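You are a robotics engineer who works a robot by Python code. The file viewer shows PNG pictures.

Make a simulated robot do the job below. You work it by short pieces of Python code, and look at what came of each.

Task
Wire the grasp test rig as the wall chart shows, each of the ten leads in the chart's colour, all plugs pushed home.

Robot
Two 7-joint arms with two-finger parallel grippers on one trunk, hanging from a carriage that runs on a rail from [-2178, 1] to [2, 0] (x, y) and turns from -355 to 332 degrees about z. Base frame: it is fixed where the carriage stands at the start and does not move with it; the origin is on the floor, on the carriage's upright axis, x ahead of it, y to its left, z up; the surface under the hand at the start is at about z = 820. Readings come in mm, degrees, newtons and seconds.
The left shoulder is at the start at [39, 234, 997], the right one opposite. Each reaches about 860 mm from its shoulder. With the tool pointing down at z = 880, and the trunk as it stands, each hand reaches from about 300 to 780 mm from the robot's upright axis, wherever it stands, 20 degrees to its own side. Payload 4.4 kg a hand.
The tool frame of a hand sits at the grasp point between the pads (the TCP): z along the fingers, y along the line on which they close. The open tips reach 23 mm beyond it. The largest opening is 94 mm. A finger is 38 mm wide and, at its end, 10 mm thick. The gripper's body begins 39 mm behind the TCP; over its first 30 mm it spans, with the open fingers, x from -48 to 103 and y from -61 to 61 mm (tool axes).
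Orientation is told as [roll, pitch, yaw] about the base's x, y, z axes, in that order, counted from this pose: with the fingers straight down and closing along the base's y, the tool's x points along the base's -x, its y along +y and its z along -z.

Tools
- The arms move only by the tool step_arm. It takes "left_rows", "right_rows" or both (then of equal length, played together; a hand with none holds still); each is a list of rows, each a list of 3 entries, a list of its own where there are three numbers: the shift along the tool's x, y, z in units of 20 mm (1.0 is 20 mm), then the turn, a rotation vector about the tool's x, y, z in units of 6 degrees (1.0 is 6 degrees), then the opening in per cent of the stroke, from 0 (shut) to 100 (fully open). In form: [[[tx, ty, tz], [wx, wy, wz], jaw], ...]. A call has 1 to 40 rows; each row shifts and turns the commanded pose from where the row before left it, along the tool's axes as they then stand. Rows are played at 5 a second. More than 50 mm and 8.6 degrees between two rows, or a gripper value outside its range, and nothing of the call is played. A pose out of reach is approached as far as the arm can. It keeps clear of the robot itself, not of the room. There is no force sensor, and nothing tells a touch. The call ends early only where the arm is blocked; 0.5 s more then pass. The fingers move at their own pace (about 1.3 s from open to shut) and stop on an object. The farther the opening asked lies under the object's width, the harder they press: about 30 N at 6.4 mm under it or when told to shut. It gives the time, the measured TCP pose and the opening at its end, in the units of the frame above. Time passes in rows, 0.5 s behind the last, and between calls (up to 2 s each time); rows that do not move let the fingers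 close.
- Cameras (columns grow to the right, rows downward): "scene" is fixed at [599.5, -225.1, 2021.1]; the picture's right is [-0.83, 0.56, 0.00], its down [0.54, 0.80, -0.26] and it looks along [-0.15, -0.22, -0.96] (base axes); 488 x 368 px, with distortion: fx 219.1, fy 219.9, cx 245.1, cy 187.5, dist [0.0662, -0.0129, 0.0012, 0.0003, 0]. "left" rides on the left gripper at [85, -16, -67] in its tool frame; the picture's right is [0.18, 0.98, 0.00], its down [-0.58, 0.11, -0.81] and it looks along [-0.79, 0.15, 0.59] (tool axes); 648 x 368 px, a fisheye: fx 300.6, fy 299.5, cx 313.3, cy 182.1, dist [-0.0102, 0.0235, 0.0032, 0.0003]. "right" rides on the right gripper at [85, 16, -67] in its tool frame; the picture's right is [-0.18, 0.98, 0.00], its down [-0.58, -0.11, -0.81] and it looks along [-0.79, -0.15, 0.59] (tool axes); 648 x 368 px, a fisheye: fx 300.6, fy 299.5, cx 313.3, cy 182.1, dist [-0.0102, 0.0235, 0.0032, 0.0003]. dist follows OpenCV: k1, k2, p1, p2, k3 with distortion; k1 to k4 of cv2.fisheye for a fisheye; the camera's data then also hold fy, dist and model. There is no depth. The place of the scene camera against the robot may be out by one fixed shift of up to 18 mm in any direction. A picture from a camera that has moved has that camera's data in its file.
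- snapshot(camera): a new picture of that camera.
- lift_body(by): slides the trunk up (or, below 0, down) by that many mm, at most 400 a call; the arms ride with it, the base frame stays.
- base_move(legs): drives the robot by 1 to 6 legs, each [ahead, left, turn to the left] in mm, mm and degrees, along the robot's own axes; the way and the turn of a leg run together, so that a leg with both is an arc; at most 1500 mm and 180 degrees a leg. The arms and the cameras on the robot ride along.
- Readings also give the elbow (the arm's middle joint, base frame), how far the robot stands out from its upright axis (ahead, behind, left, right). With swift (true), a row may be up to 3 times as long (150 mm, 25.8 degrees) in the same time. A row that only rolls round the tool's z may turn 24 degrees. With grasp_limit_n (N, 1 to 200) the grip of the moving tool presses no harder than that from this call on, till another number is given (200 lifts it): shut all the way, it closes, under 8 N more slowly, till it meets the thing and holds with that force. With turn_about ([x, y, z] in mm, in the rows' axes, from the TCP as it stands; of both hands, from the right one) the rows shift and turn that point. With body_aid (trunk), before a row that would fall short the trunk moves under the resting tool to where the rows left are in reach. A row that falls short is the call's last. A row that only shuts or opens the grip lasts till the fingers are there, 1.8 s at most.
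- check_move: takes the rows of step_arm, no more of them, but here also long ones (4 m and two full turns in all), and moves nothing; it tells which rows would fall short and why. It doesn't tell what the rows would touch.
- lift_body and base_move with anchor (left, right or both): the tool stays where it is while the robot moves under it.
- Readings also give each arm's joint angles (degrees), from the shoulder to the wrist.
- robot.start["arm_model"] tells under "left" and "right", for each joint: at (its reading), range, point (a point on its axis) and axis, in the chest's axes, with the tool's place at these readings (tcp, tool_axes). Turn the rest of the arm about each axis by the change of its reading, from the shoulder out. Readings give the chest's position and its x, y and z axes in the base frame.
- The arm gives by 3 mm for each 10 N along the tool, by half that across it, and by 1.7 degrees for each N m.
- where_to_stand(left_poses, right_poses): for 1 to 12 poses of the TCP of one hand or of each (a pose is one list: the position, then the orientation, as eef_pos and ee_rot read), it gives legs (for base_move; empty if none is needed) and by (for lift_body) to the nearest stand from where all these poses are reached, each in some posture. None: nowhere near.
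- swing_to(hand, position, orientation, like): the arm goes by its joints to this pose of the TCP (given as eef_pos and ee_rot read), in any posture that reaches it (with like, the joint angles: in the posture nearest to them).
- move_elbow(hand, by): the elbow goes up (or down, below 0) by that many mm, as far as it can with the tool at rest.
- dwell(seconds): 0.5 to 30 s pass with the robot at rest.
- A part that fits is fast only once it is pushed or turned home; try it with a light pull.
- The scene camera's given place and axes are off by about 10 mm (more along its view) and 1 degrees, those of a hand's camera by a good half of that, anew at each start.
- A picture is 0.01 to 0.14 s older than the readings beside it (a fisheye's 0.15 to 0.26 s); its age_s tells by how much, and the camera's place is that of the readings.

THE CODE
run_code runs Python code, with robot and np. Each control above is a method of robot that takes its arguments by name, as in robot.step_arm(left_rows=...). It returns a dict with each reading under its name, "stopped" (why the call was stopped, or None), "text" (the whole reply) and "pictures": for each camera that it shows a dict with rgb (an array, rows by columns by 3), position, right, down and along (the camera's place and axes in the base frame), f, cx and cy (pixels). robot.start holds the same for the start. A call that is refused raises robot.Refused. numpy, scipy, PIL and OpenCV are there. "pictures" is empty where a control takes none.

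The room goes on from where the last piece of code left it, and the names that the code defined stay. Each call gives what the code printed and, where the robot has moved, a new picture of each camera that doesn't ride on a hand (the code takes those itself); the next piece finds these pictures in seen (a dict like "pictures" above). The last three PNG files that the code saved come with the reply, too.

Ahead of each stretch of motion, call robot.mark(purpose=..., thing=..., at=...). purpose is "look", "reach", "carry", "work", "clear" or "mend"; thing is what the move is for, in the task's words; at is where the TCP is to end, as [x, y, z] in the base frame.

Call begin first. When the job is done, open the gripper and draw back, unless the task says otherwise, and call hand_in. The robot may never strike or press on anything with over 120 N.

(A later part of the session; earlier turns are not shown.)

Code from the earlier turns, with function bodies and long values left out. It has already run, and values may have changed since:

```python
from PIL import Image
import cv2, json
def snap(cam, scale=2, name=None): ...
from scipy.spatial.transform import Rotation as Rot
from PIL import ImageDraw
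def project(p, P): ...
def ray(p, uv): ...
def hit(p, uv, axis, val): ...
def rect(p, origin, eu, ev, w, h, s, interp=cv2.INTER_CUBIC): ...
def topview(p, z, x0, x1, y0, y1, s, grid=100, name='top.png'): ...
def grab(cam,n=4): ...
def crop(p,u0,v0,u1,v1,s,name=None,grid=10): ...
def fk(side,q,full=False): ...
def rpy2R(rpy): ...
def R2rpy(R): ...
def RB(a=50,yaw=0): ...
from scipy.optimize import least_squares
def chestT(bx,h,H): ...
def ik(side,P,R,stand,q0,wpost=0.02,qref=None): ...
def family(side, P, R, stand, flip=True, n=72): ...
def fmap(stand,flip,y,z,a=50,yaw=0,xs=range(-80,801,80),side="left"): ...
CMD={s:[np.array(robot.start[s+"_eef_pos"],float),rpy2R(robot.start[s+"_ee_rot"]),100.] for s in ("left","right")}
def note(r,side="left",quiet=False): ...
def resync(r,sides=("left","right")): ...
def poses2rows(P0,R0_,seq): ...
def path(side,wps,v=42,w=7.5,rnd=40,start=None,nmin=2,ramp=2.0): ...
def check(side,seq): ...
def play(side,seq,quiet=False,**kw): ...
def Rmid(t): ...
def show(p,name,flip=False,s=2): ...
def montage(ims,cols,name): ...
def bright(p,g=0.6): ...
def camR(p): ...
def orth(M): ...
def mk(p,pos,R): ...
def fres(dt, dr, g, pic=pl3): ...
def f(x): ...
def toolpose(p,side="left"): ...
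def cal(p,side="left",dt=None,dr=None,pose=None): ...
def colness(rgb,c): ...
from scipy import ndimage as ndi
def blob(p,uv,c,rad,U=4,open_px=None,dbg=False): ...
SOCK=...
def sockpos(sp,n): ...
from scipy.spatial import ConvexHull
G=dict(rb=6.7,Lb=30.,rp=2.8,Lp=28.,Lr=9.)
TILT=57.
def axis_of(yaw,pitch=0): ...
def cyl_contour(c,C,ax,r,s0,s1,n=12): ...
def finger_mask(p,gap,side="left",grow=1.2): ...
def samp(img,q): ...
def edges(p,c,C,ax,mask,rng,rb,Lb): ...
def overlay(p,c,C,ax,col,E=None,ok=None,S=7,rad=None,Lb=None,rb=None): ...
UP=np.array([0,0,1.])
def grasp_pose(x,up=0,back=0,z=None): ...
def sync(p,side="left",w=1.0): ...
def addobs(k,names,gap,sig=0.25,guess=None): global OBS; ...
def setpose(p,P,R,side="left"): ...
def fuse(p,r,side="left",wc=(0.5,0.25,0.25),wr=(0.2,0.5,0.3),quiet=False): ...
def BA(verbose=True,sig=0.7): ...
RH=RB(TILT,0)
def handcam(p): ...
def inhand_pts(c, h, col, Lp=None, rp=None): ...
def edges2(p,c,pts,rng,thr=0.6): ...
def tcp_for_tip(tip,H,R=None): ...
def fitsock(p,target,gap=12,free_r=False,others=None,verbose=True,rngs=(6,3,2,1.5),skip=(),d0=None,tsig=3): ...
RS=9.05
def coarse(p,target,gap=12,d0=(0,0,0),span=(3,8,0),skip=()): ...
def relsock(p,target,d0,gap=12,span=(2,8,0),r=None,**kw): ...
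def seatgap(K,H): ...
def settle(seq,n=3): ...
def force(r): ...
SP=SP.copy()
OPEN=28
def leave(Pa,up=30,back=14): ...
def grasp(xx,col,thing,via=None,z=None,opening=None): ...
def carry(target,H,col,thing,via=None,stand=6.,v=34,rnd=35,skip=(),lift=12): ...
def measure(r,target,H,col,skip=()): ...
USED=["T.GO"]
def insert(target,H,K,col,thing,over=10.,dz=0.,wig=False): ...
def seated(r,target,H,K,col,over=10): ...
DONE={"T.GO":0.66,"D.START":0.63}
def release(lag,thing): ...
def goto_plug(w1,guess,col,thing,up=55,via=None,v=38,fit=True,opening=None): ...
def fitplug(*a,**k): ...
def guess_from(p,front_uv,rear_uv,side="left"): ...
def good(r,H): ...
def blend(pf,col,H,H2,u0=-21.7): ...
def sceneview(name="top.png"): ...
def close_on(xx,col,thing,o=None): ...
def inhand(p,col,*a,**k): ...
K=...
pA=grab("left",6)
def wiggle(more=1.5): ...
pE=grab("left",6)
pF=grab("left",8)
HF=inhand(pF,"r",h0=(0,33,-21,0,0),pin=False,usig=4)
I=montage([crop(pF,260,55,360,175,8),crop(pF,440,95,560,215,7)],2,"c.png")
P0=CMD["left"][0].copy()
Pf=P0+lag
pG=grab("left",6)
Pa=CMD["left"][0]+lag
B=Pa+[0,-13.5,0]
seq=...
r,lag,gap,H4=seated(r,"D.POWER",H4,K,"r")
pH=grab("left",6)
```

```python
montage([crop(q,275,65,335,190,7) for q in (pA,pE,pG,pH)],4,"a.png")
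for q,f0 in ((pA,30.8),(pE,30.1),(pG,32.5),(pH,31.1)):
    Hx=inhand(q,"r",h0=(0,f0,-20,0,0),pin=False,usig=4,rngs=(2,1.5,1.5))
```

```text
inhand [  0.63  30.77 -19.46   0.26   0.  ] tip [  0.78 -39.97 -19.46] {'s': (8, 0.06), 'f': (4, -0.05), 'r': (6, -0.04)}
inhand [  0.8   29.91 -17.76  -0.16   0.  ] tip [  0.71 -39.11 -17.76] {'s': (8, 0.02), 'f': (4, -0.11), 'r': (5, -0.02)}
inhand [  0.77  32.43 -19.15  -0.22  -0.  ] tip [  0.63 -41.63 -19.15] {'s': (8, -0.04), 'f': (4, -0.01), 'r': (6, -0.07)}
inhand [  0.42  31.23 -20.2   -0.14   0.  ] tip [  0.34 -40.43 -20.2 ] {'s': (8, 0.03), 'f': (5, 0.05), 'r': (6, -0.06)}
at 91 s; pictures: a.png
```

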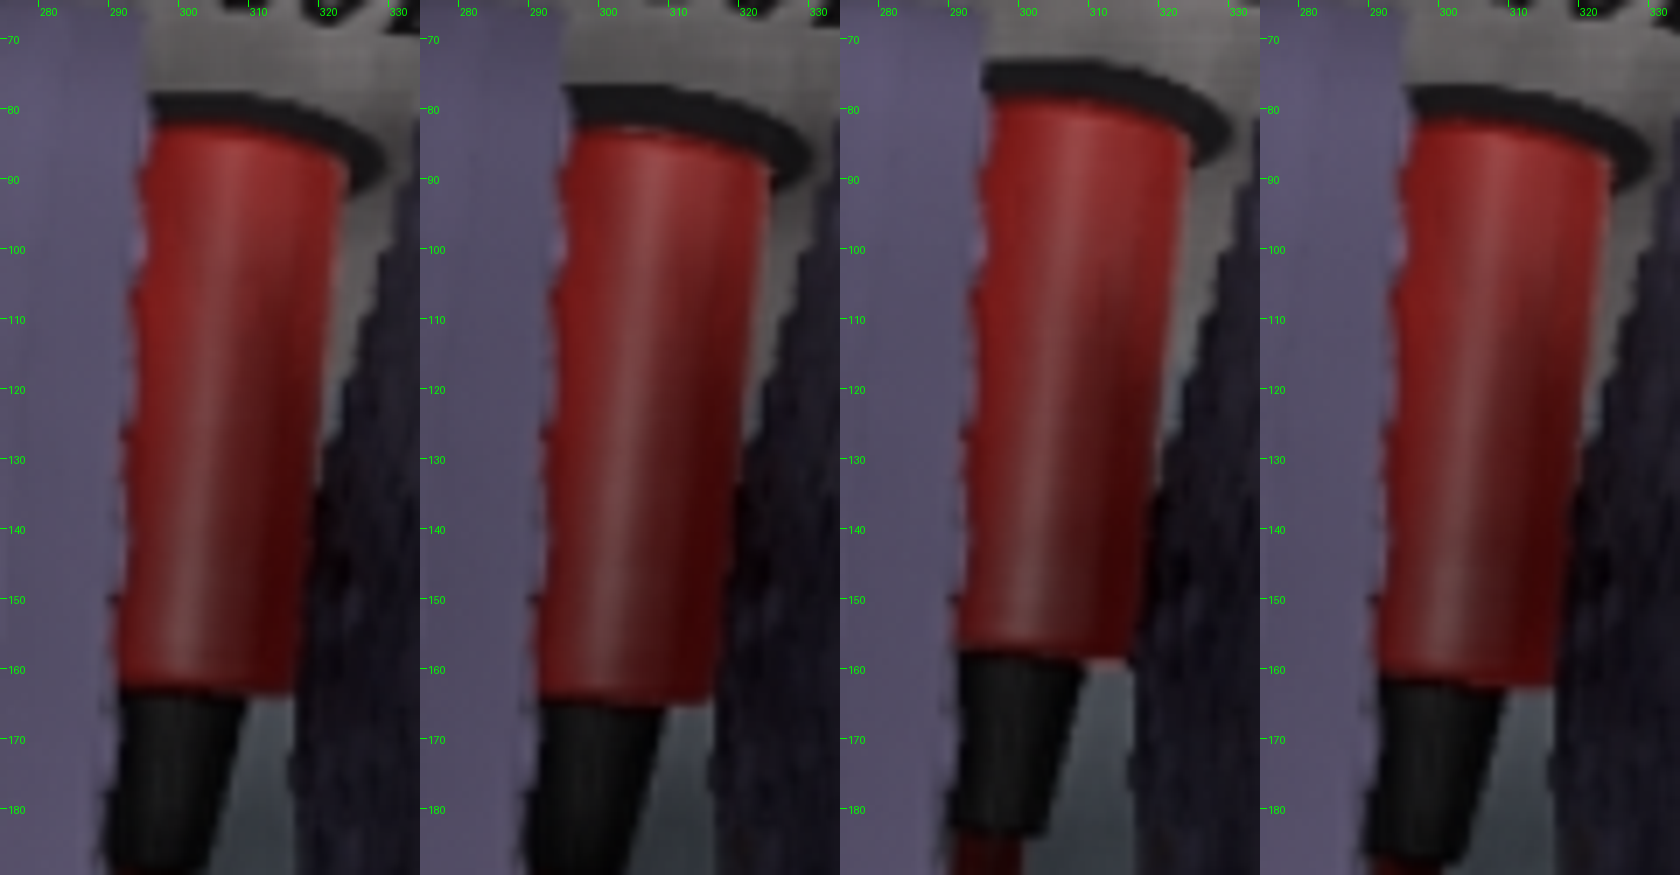

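```python
USED.append("D.POWER"); DONE["D.POWER"]=1.26
w1=release(lag,"red lead plug in DRIVER POWER")
r,plf,xx,pr=goto_plug(w1,(220,-386,-18.5),"w","white lead, first plug",up=60)
```

```text
t=93.9 stopped=None pos=[ 225.6 -368.9  907.8] rot=[-0.2, 57.0, 71.4] gap=26.1 | meas-cmd [ 0.   0.4 -1.1] [-0.  -0.1  0.1] | q=[56.5, 65.1, -111.4, 135.9, -23.8, -58.7, -83.2] elbow=[562.0, -191.3, 1139.6] chest=[-1.6, 1.2, 1250.3]
cam-cmd [0.  0.7 0.2] [-0.01 -0.08 -0.15] read-cmd [ 0.   0.4 -1.1] [-0.03 -0.1   0.07]
plug w [ 220.19 -386.44  -18.96    6.97   29.25] n [24, 6, 6] med res px 0.11
at 94 s; pictures: scene, left.png, right.png, a.png
```

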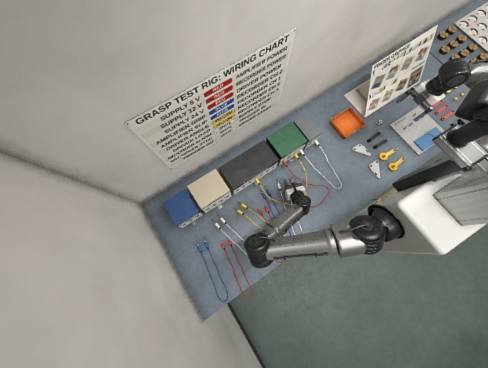

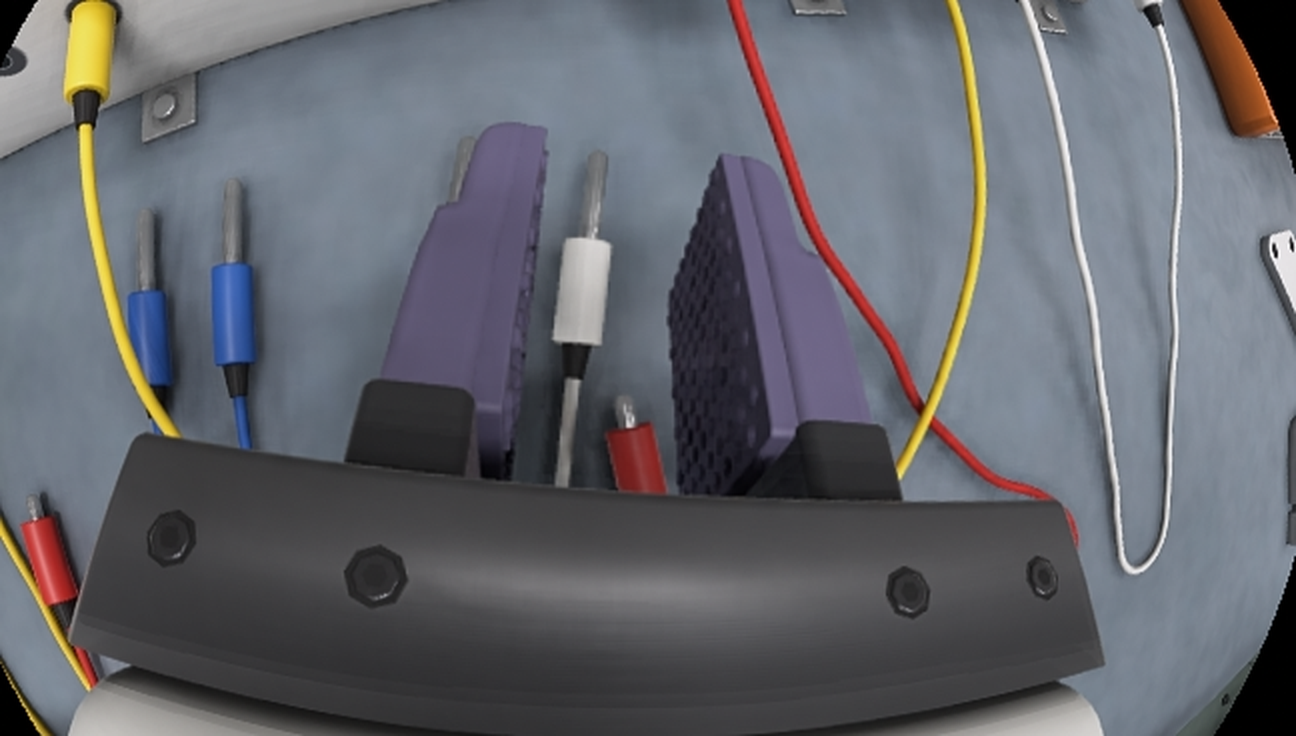

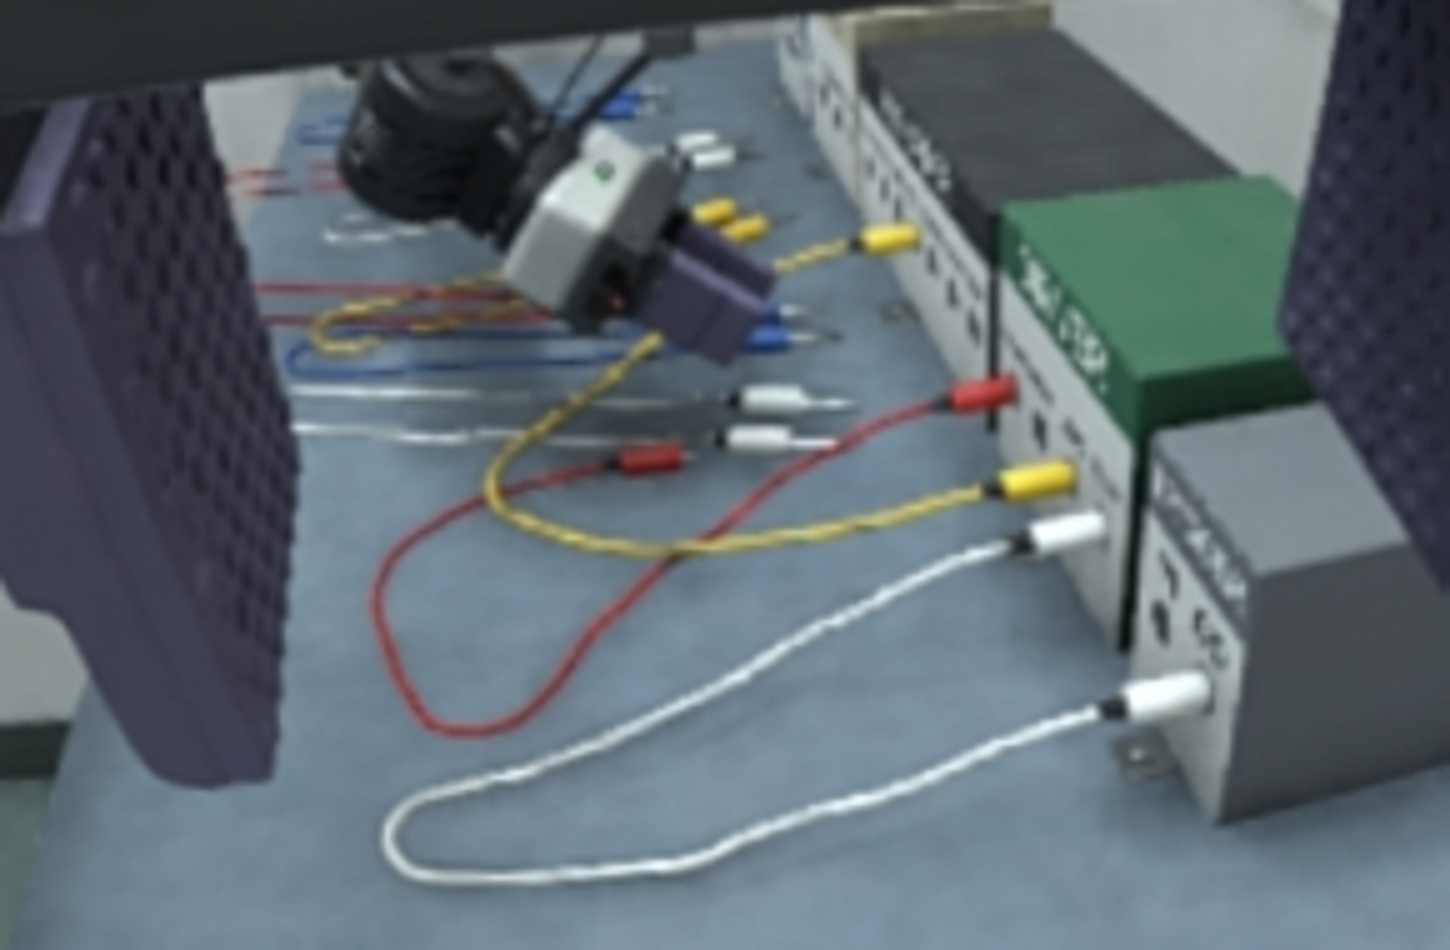

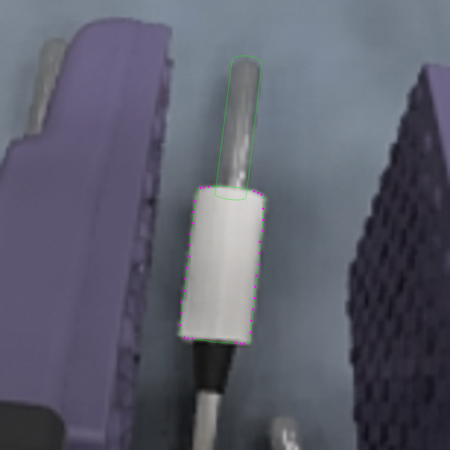

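```python
r,pf,H=grasp(xx,"w","white lead, first plug")
if good(r,H):
    P0=CMD["left"][0]; Pt=tcp_for_tip(sockpos(SP,"T.IN")+[0,6,0],H)
    via=[(P0+[-4,0,105],RB(TILT,-14),0),(np.array([Pt[0]+12,-372,955]),RB(TILT,-3),0),(Pt+[0,22,8],RH,0)]
    r,pf,H2,K=carry("T.IN",H,"w","white lead plug to TRIGGER IN",via=via,v=34,rnd=[45,45,15],skip=USED)
    H2=blend(pf,"w",H,H2)
else: H["I"].save("a.png")
```

```text
t=96.1 stopped=None pos=[ 224.3 -369.8  850.4] rot=[-0.1, 56.9, 70.9] gap=12.4 | meas-cmd [-1.6 -0.   1.5] [ 0.1 -0.1 -0.1] | q=[51.5, 60.7, -112.8, 126.7, -31.7, -56.5, -76.7] elbow=[544.8, -197.6, 1111.4] chest=[-0.7, -0.8, 1249.7]
cam-cmd [-1.3  0.3  1.1] [ 0.04  0.06 -0.05] read-cmd [-1.6 -0.   1.5] [ 0.08 -0.08 -0.05]
inhand [ -0.01  31.23 -22.16   0.13  -0.  ] tip [  0.11 -60.98 -22.16] {'s': (8, -0.03), 'f': (5, 0.05), 'r': (6, 0.04), 'p': (24, 0.25), 't': (5, 0.42)}
t=99.4 stopped=None pos=[ -18.  -433.   893.5] rot=[-0.1, 56.9, 89.7] gap=12.4 | meas-cmd [0.5 0.4 1. ] [ 0.1 -0.1 -0.2] | q=[51.8, 16.3, -98.8, 111.3, -7.4, -96.2, -82.1] elbow=[307.1, -329.4, 1021.6] chest=[-2.3, 0.2, 1251.0]
cam-cmd [-1.  -0.2  0.2] [ 0.17  0.02 -0.13] read-cmd [0.5 0.4 1. ] [ 0.1  -0.05 -0.22]
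inhand [  0.08  31.22 -22.09  -0.1    0.  ] tip [ -0.02 -60.97 -22.09] {'s': (7, -0.02), 'f': (5, 0.12), 'r': (6, 0.06), 'p': (5, -0.03), 't': (5, -0.98)}
sock T.IN [-0.7   0.75 -0.12 -0.   -0.    0.    9.05] sd [0.09 0.5  0.72] {'T.IN': 32} med px 0.07
socket-tip [-0.32 -5.35 -0.39] S [ -19.08 -499.65  870.18]
inhand [  0.11  31.19 -21.98  -0.12   0.  ] tip [ -0.01 -60.94 -21.98] {'s': (7, -0.03), 'f': (5, 0.15), 'r': (6, 0.09), 'p': (5, -0.0), 't': (5, -0.88)}
at 100 s; pictures: scene, a.png
```

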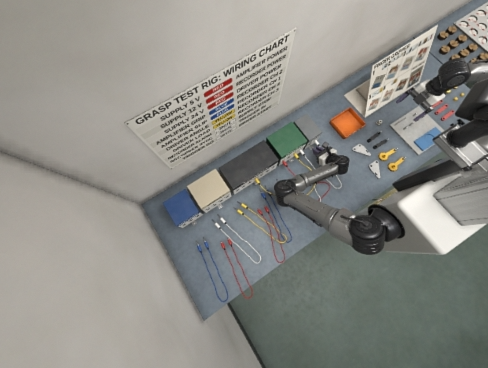

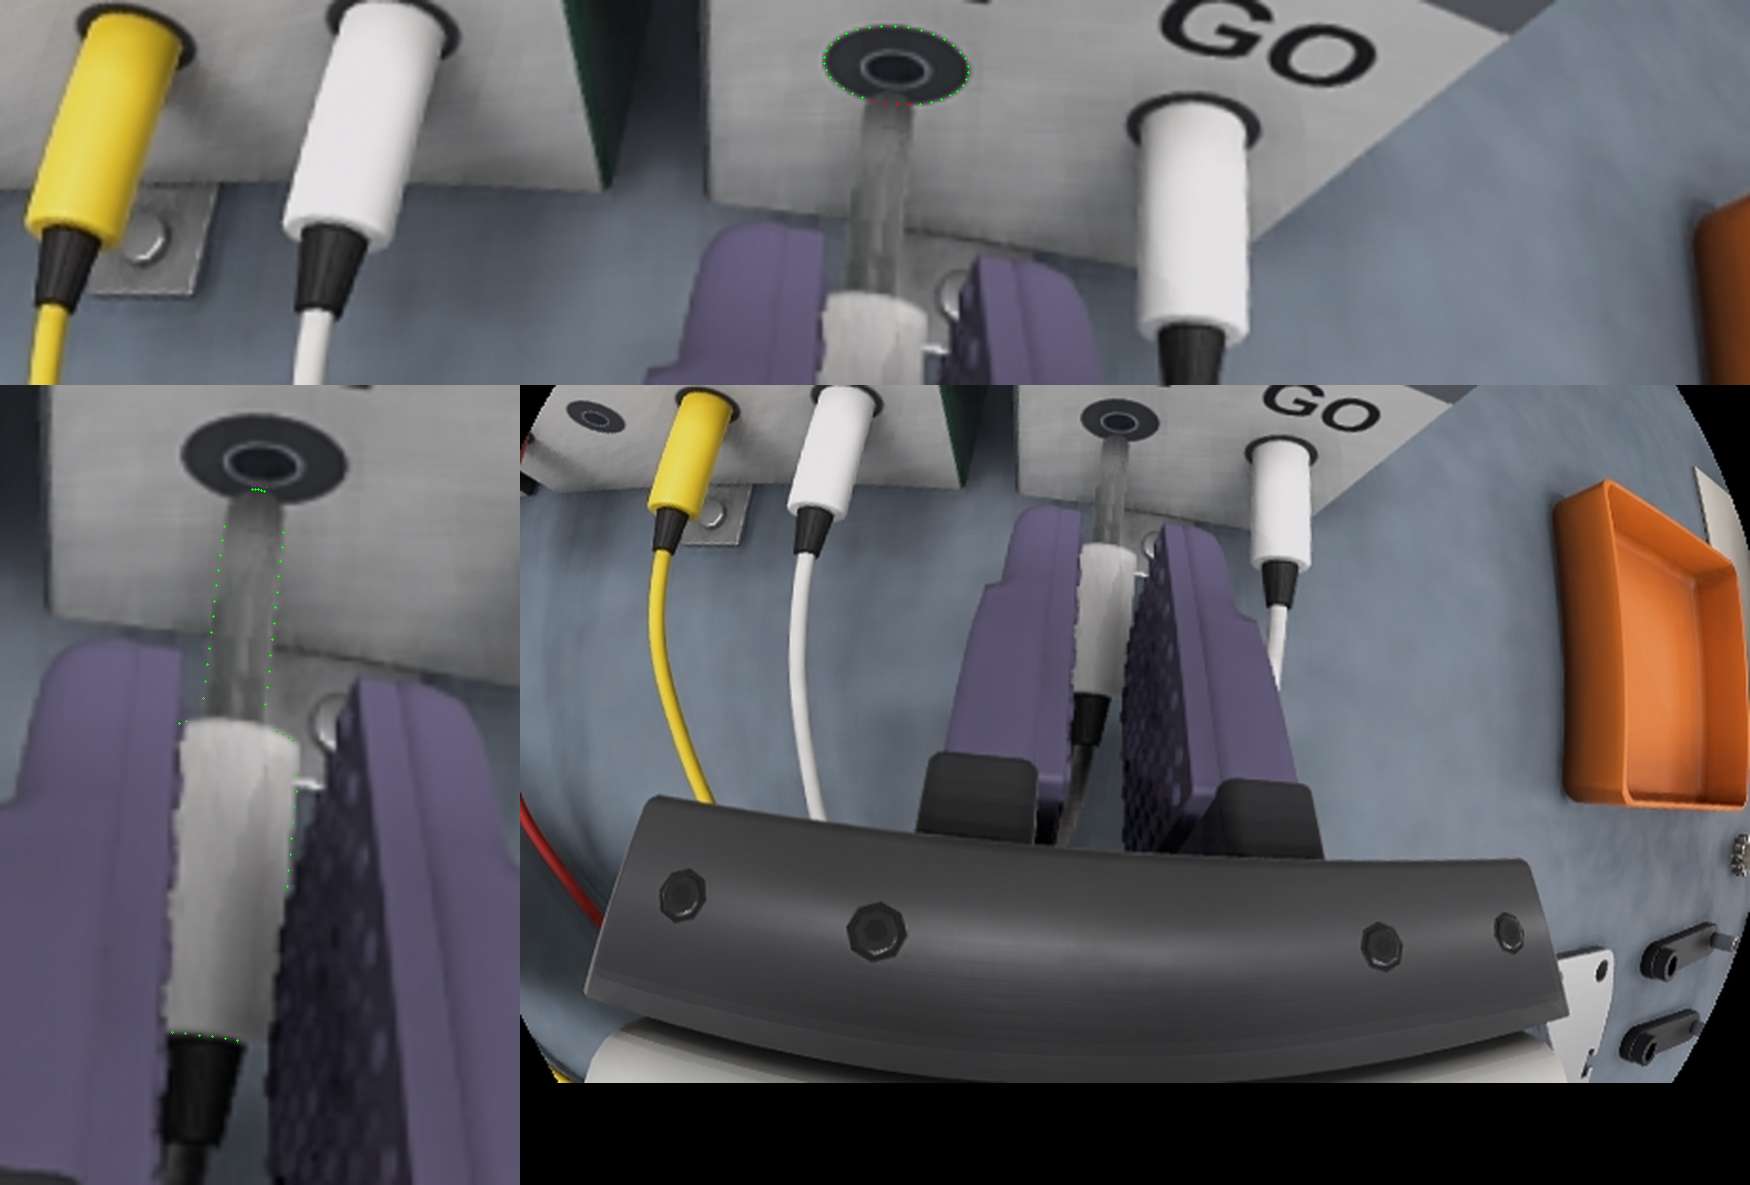

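```python
def plugmask(c,Ss,r=8.0):
    M=np.zeros((368*2,648*2),np.uint8); an=np.linspace(0,2*np.pi,16,endpoint=False); rad=np.c_[np.cos(an),0*an,np.sin(an)]*r
    for S in Ss:
        q=project(c,np.r_[S+rad+[0,0.3,0],S+rad+[0,15,0],S+rad+[0,32,0]])*2+.5
        cv2.fillConvexPoly(M,q[ConvexHull(q).vertices].round().astype(np.int32),1)
    return M[::2,::2]>0
def fitsock(p,target,gap=12,free_r=False,verbose=True,rngs=(3,2,1.5),skip=(),d0=None,tsig=3):
    S0=sockpos(SP,target); fm=finger_mask(p,gap); c0=cal(p); names=[]
    for n in SOCK:
        S=sockpos(SP,n); q=project(c0,S)[0]
        if abs(S[0]-S0[0])<150 and -8<q[1]<230 and 25<q[0]<620 and np.hypot(q[0]-313,q[1]-182)<335: names.append(n)
    an=np.linspace(0,2*np.pi,36,endpoint=False); rad=np.c_[np.cos(an),0*an,np.sin(an)]
    x=np.r_[np.zeros(3) if d0 is None else d0,0,0,0,RS]
    def model(y):
        Rr=Rot.from_rotvec(np.radians(y[3:6])).as_matrix()
        return np.concatenate([S0+y[:3]+(sockpos(SP,n)-S0+rad*y[6])@Rr.T for n in names])
    Nn=np.tile(rad,(len(names),1)); Tt=np.cross(Nn,[0,1,0]); kind=np.repeat(names,36)
    P,R=toolpose(p); near=(P[1]-S0[1]-x[1])<38
    for rng in rngs:
        mask=fm|plugmask(c0,[sockpos(SP,n)+x[:3] for n in names if n in skip or (near and n==target)],7.4)
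        Pm=model(x); q=project(c0,Pm)
        t=project(c0,Pm+.3*Tt)-q; t/=np.linalg.norm(t,axis=1,keepdims=True)
        n=np.c_[-t[:,1],t[:,0]]; n*=np.sign(((project(c0,Pm+.3*Nn)-q)*n).sum(1))[:,None]
        ds=np.arange(-rng-1,rng+1.01,.25); S3=samp(p["rgb"],q[:,None]+n[:,None]*ds[None,:,None]); Sm=S3.mean(2)
        g=ndi.gaussian_filter1d(np.gradient(Sm,axis=1),1.5,axis=1); g[:,:4]=0; g[:,-4:]=0
        i=g.argmax(1); ii=np.arange(len(i)); a,b,d=g[ii,i-1],g[ii,i],g[ii,i+1]
        E=q+n*(ds[i]+.25*np.clip(.5*(a-d)/(a-2*b+d-1e-9),-1,1))[:,None]
        ok=(b>4.5)&(i>4)&(i<len(ds)-5)&(E[:,1]>1.5)&(q[:,1]>1.5)&(E[:,0]>1)&~mask[np.clip(q[:,1].round().astype(int),0,367),np.clip(q[:,0].round().astype(int),0,647)]
        ok&=(Sm.min(1)<0.62*Sm[:,-1])&(np.ptp(S3[:,-1],axis=1)<22)
        if not near: ok&=~((kind==target)&(Nn[:,2]<-0.85))
        w=np.where(np.isin(kind,list(skip)+([target] if near else [])),.8,.4)
        def f(y): return np.r_[(((project(c0,model(y))-E)*n).sum(1)/w)[ok],y[:3]/tsig,y[3:6]/.1,(y[6]-RS)/(1 if free_r else .04)]
        s=least_squares(f,x,loss="soft_l1",f_scale=1); x=s.x
    sd=np.sqrt(np.diag(np.linalg.inv(s.jac.T@s.jac)))
    if verbose: print("sock",target,x.round(2),"sd",sd[:3].round(2),{k:int((ok&(kind==k)).sum()) for k in names},"med",round(float(np.median(np.abs(s.fun[:-7]))*.4),2))
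    I=Image.fromarray(p["rgb"]).crop((60,0,560,110)).resize((1750,385),Image.BICUBIC); D=ImageDraw.Draw(I)
    for e,o in zip((project(c0,model(x))-[60,0]+.5)*3.5,ok):
        if o: D.ellipse([e[0]-1,e[1]-1,e[0]+1,e[1]+1],fill=(0,255,0))
    return dict(S=S0+x[:3],d=x[:3],x=x,I=I,sd=sd,Rr=Rot.from_rotvec(np.radians(x[3:6])).as_matrix())
_co=coarse
def coarse(p,target,gap=12,d0=(0,0,0),span=(3,8,0),skip=()):
    # used sockets still show a dark outer band
    c0=cal(p); S0=sockpos(SP,target); mask=finger_mask(p,gap); g=ndi.gaussian_filter(p["rgb"].astype(float).max(2),.6)
    an=np.linspace(0,2*np.pi,24,endpoint=False); rad=np.c_[np.cos(an),0*an,np.sin(an)]
    Ss=np.array([sockpos(SP,n) for n in SOCK if abs(sockpos(SP,n)[0]-S0[0])<150])
    A=(Ss[:,None]+rad*7.9).reshape(-1,3); B=(Ss[:,None]+rad*10.8).reshape(-1,3); best=(-1,None)
    for dx in np.arange(-span[0],span[0]+.01,.75):
        for dy in np.arange(-span[1],span[1]+.01,.4):
            d=np.array(d0)+[dx,dy,0]; qa=project(c0,A+d); qb=project(c0,B+d)
            ok=(qb[:,1]>0)&(qb[:,0]>0)&(qb[:,0]<647)&(qa[:,1]>0)&(np.hypot(qa[:,0]-313,qa[:,1]-182)<335)
            ok&=~mask[np.clip(qb[:,1].astype(int),0,367),np.clip(qb[:,0].astype(int),0,647)]
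            va=ndi.map_coordinates(g,qa[ok].T[::-1],order=1,mode="nearest"); vb=ndi.map_coordinates(g,qb[ok].T[::-1],order=1,mode="nearest")
            sc=np.clip(vb-va,-20,70)[va<100].sum()
            if sc>best[0]: best=(sc,d)
    return best[1]
K=fitsock(pf,"T.IN",d0=coarse(pf,"T.IN",12,(0,0,0),(3,3,0)),skip=USED); K["I"].save("a.png")
P,R=toolpose(pf); print("socket-tip",(K["S"]-(P+R@RH.T@H2["tip"])).round(2))
```

```text
sock T.IN [-0.7   0.68 -0.21 -0.01  0.07 -0.03  9.05] sd [0.05 0.11 0.15] {'D.ANGLE': 36, 'D.LOAD': 19, 'D.START': 13, 'T.IN': 29, 'T.GO': 24} med 0.05
socket-tip [-0.34 -5.45 -0.59]
at 100 s; pictures: a.png
```

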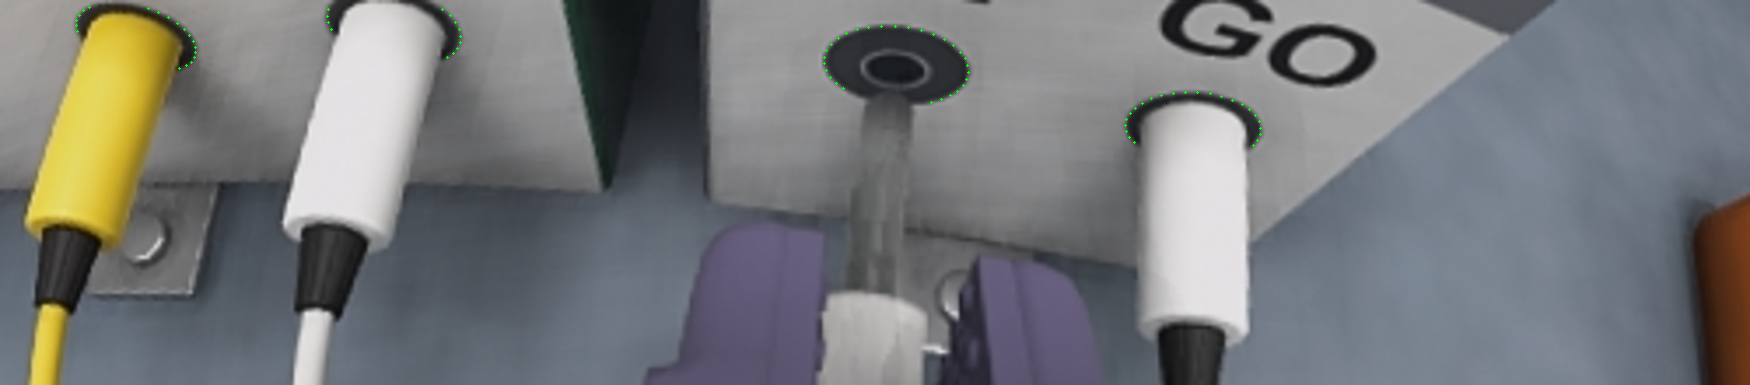

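```python
def insert(target,H,K,col,thing,over=10.,dz=0.,zc=0.08,pc=0.10,step=7.5):
    S=K["S"]+[0,0,dz]; Lp=G["Lr"] if col=="r" else G["Lp"]; P0=CMD["left"][0]
    at=lambda d: tcp_for_tip(S+[0,-d,0],H)
    d0=P0[1]-at(0)[1]; seq=[(at(min(-2.5,-d0+2.5)),RH,0),(at(1.0),RH,0)]
    end=Lp+over; n=int(np.ceil((end-1)/step))
    for d in np.linspace(1,end,n+1)[1:]:
        lag=np.interp(d,[1,6,Lp+4,end],[0,4,4,over]); seq.append((at(d)+UP*zc*lag,RB(TILT+lag*pc),0))
    robot.mark(purpose="work",thing=thing,at=[float(v) for v in at(Lp)])
    r=play("left",settle(seq,3))
    out=seated(r,target,H,K,col,over); print("hand z moved",round(float((CMD["left"][0]+out[1]-at(0))[2]),2))
    return out
def seated(r,target,H,K,col,over=10):
    p=grab("left",5); d=K["S"]-sockpos(SP,target); PICS[target]=p
    lag=np.array(r["left_eef_pos"])-CMD["left"][0]
    K2=relsock(p,target,d+[0,-lag[1],1.0],span=(2.25,4,0),r=r,skip=USED); lag=K["S"]-K2["S"]
    best=None
    for df in (0.4,1.8):
        Hx=inhand(p,col,h0=(0,H["h"][1]-df,-20.3,0,0),pin=False,rngs=(3,2,1.5),verbose=False)
        if best is None or abs(Hx["h"][2]+20.3)<abs(best["h"][2]+20.3): best=Hx
    H2=best; print("inhand",H2["h"][:4].round(2))
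    print("trunk",force(r),"hand minus command",lag.round(2),"FACE minus socket",seatgap(K2,H2))
    montage([crop(p,250,40,380,180,5),Image.fromarray(p["rgb"]).resize((900,511),Image.LANCZOS)],2,"a.png")
    return r,lag,seatgap(K2,H2),H2
PICS={}
r,lag,gap,H3=insert("T.IN",H2,K,"w","white lead plug into TRIGGER IN")
ps=sceneview()
```

```text
t=101.8 stopped=None pos=[ -18.4 -467.6  892. ] rot=[0.4, 56.9, 90.3] gap=12.5 | meas-cmd [ 0.7 10.9 -0.9] [ 1.1  0.2 -0. ] | q=[54.3, 16.1, -97.5, 106.3, -4.8, -90.9, -82.4] elbow=[302.3, -341.3, 1033.7] chest=[-0.4, 2.2, 1250.6]
sock T.IN [-0.65 -9.42  0.73  0.    0.04  0.01  9.05] sd [0.1  0.08 0.18] {'D.LOAD': 25, 'D.START': 24, 'T.IN': 14, 'T.GO': 17} med 0.06
inhand [  0.29  31.07 -21.35  -0.02]
trunk [ 0.149 -0.018  0.006] hand minus command [-0.06 10.1  -0.95] FACE minus socket [0.11 0.26 0.42]
hand z moved -0.15
at 102 s; pictures: scene, a.png, top.png
```

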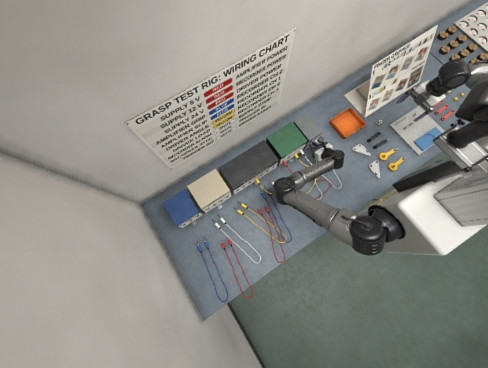

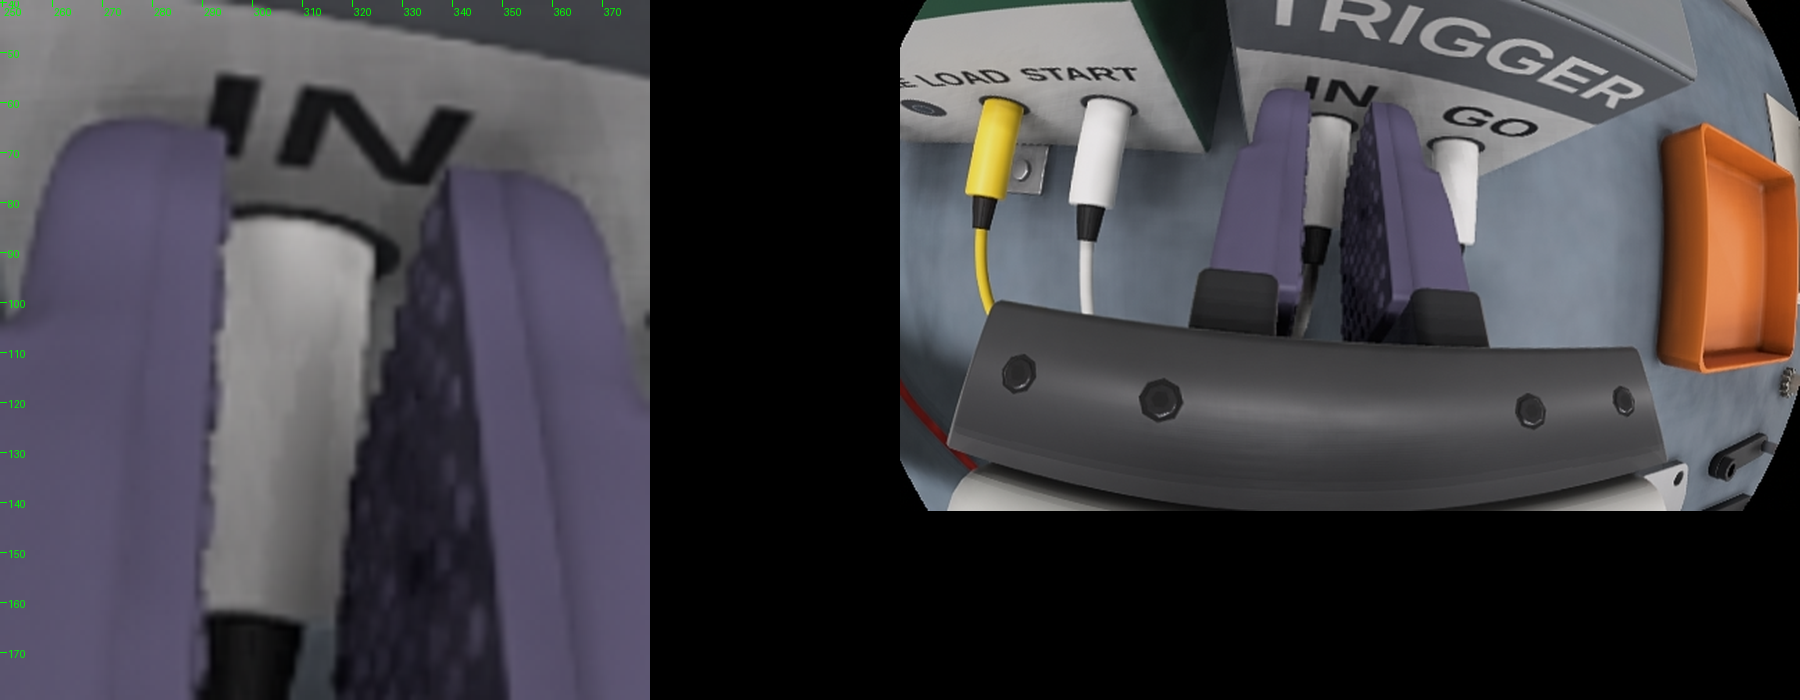

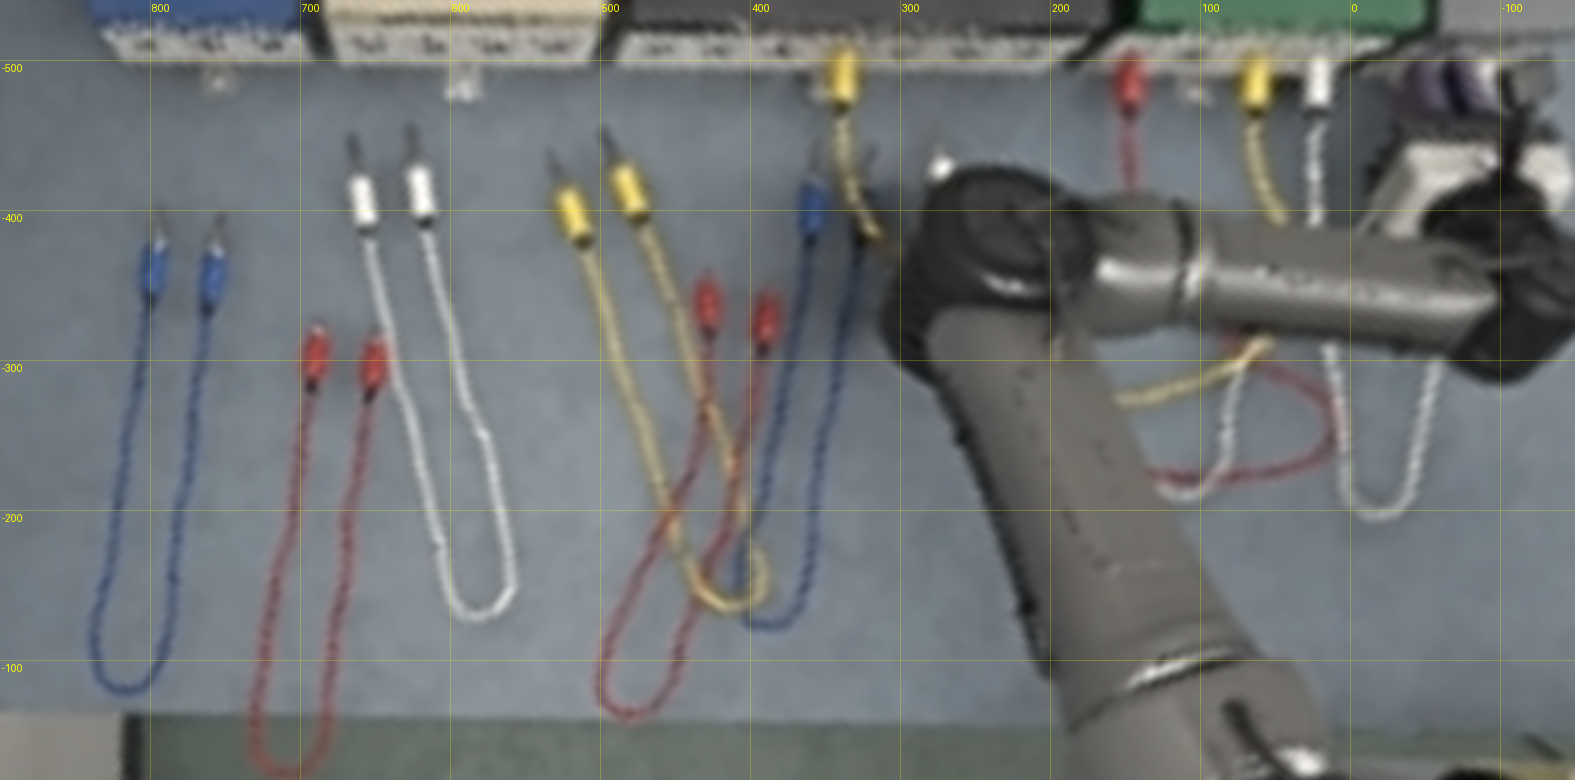

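```python
USED.append("T.IN"); DONE["T.IN"]=float(gap[1])
w1=release(lag,"white lead plug in TRIGGER IN")
r,plf,xx,pr=goto_plug(w1,(262,-412,15),"w","white lead, second plug",up=90,fit=False,via=[(np.array([40,-425,945.]),RH,OPEN)])
ps=sceneview()
```

```text
t=105.6 stopped=None pos=[ 257.8 -395.   938.1] rot=[0.7, 57.2, 105.8] gap=26.5 | meas-cmd [ 0.4 -0.  -0.8] [-0.3  0.3  0.2] | q=[52.5, 58.7, -99.2, 137.4, -10.1, -92.3, -74.2] elbow=[535.3, -215.7, 1111.1] chest=[-2.4, -0.1, 1251.2]
cam-cmd [-0.1  0.1  1.7] [-0.3   0.39  0.08] read-cmd [ 0.4 -0.  -0.8] [-0.29  0.31  0.21]
at 106 s; pictures: scene, left.png, right.png, top.png
```

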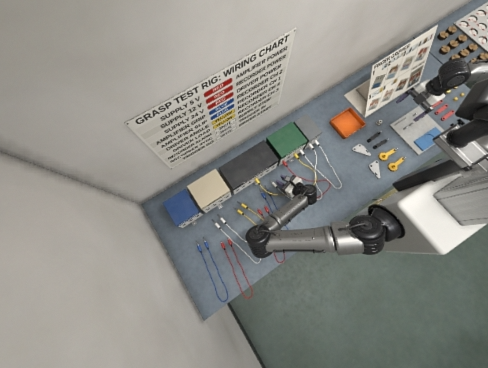

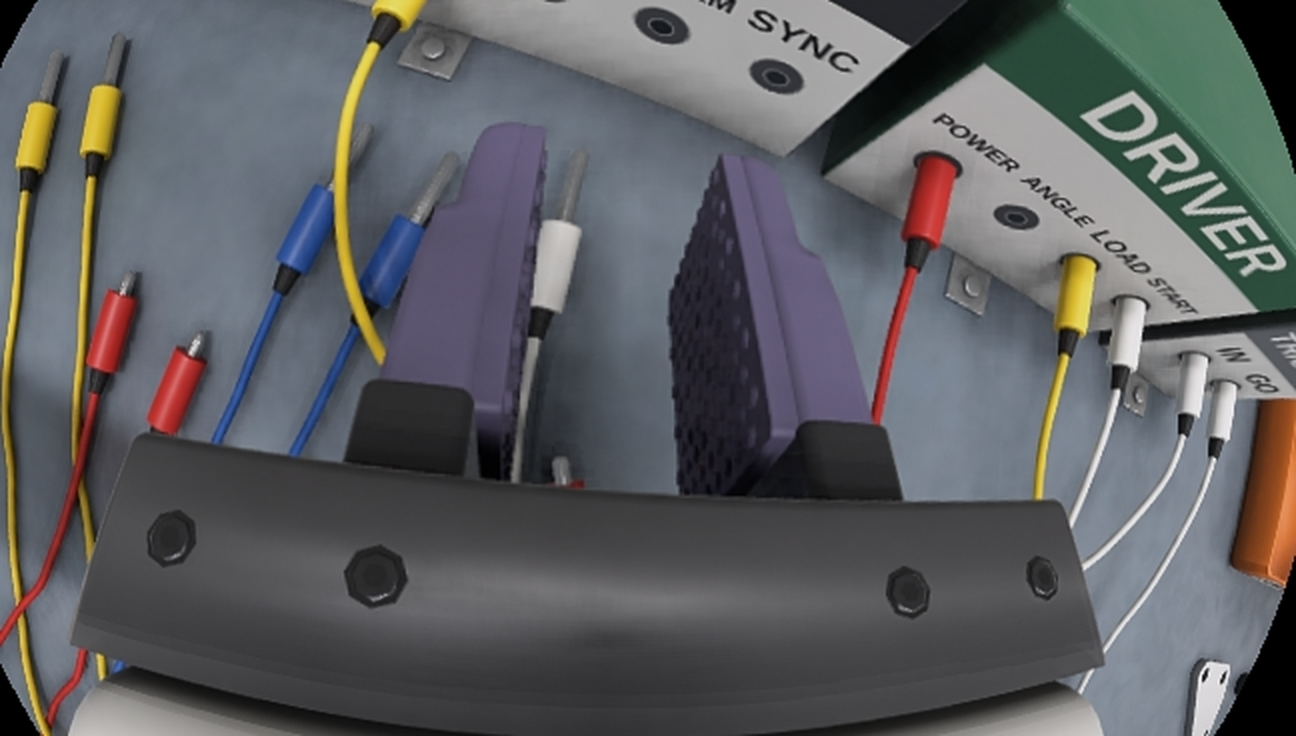

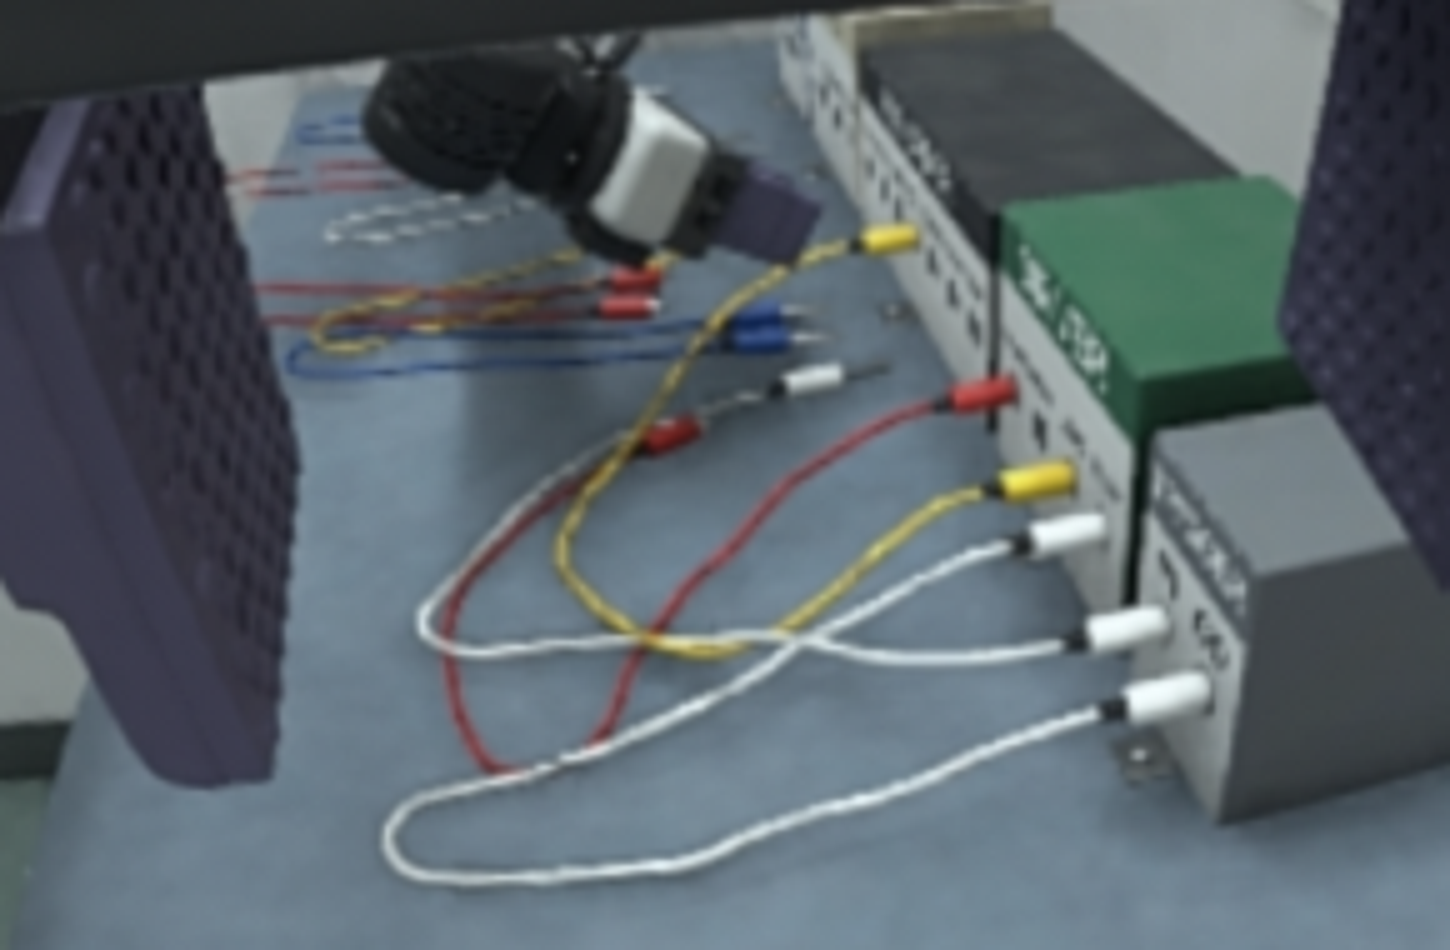

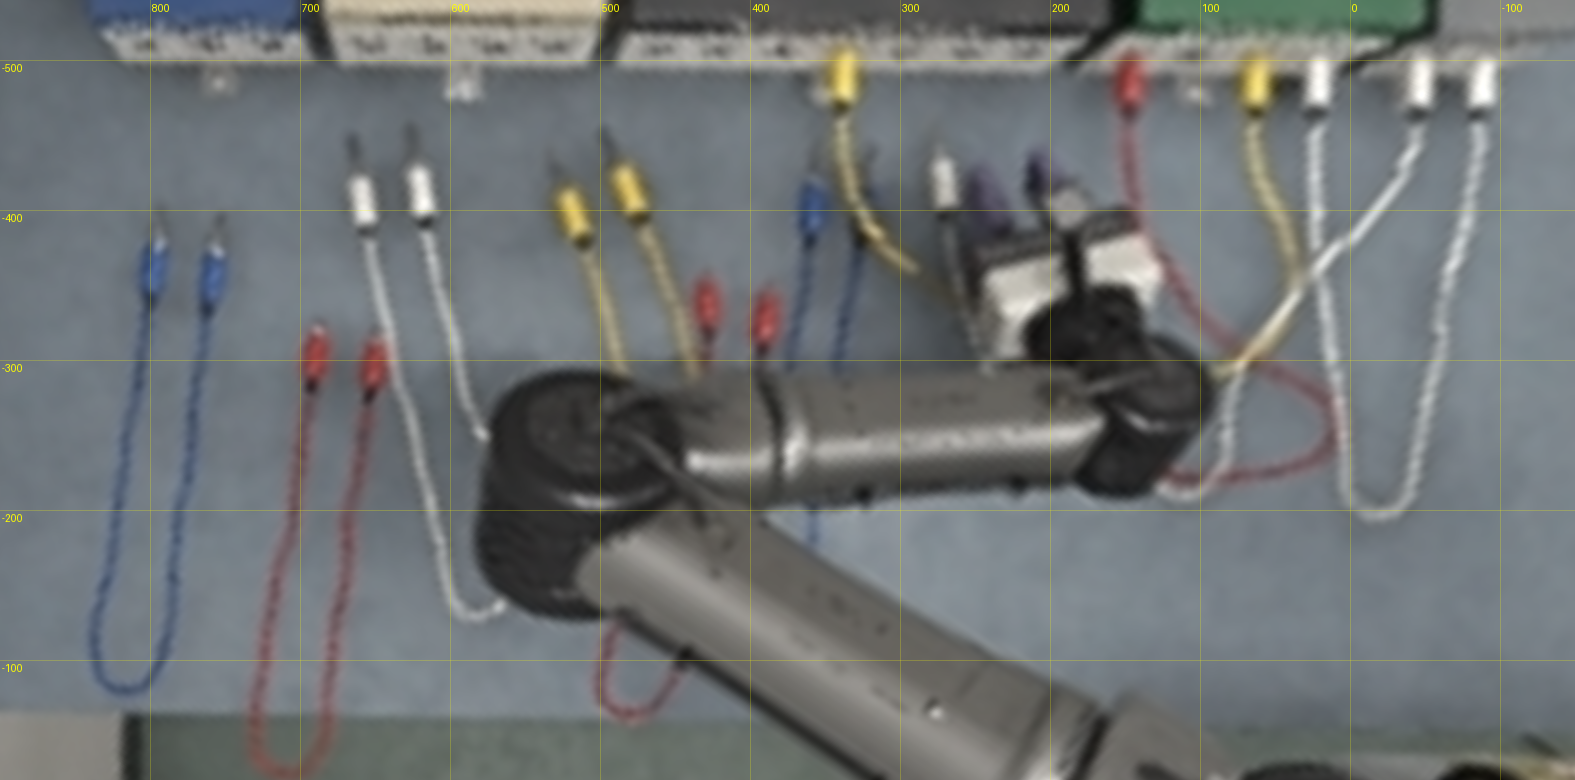

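```python
import inspect
print(G)
show(plf,"a.png")
```

```text
{'rb': 7.0, 'Lb': 30.13, 'rp': 3.15, 'Lp': 29.75, 'Lr': 9.2, 'rr': 2.65, 'Lbf': 29.0}
at 106 s; pictures: a.png
```

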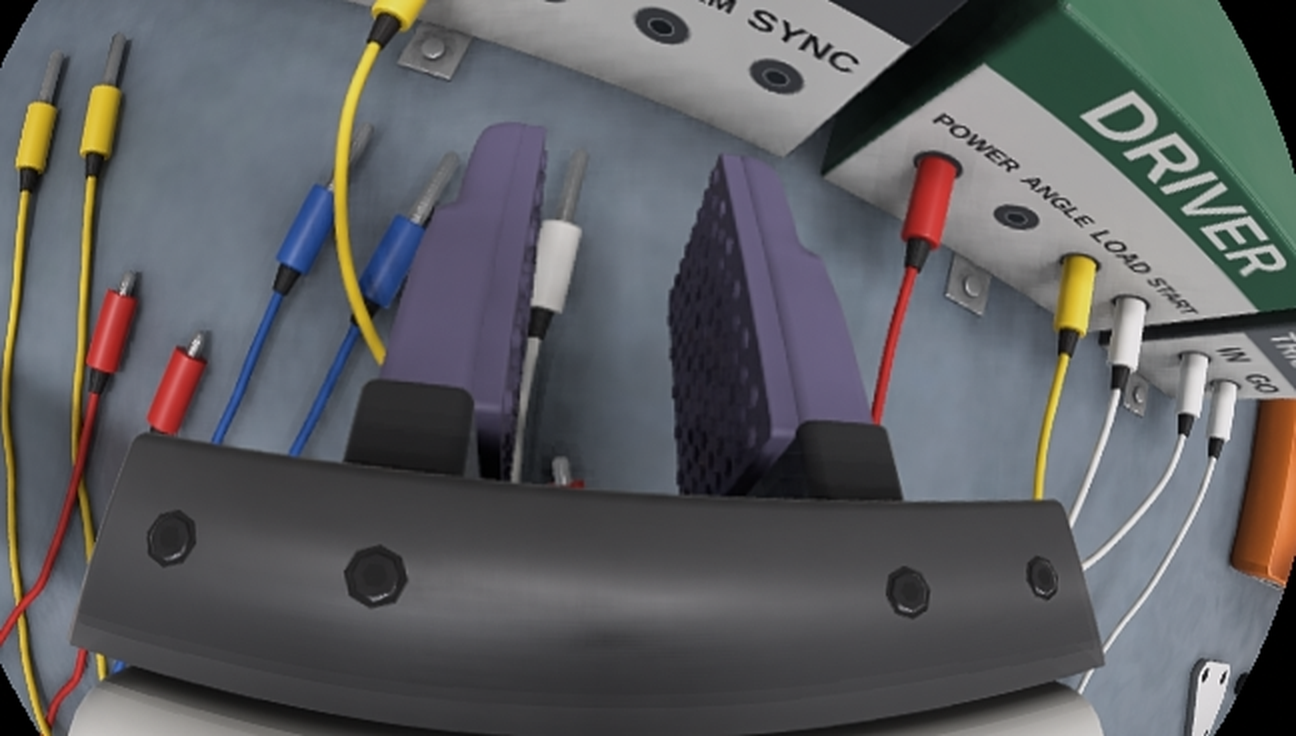

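```python
g=guess_from(plf,(283,112),(274,156)); print(g)
xx,I=fitplug(plf,g[:2],g[2],"w",26.3,rngs=(5,3,2,1.5))
pr=grab("right")
montage([I.resize((600,600)),crop(plf,430,55,510,135,7)],2,"a.png")
crop(pr,190,40,480,230,5,grid=0).rotate(180).save("right.png")
ps=sceneview()
```

```text
[ 272.39047186 -423.362996     10.22274098]
plug w [ 274.55 -423.35    8.35    6.96   28.65] n [12, 5, 3] med res px 0.11
at 106 s; pictures: a.png, right.png, top.png
```

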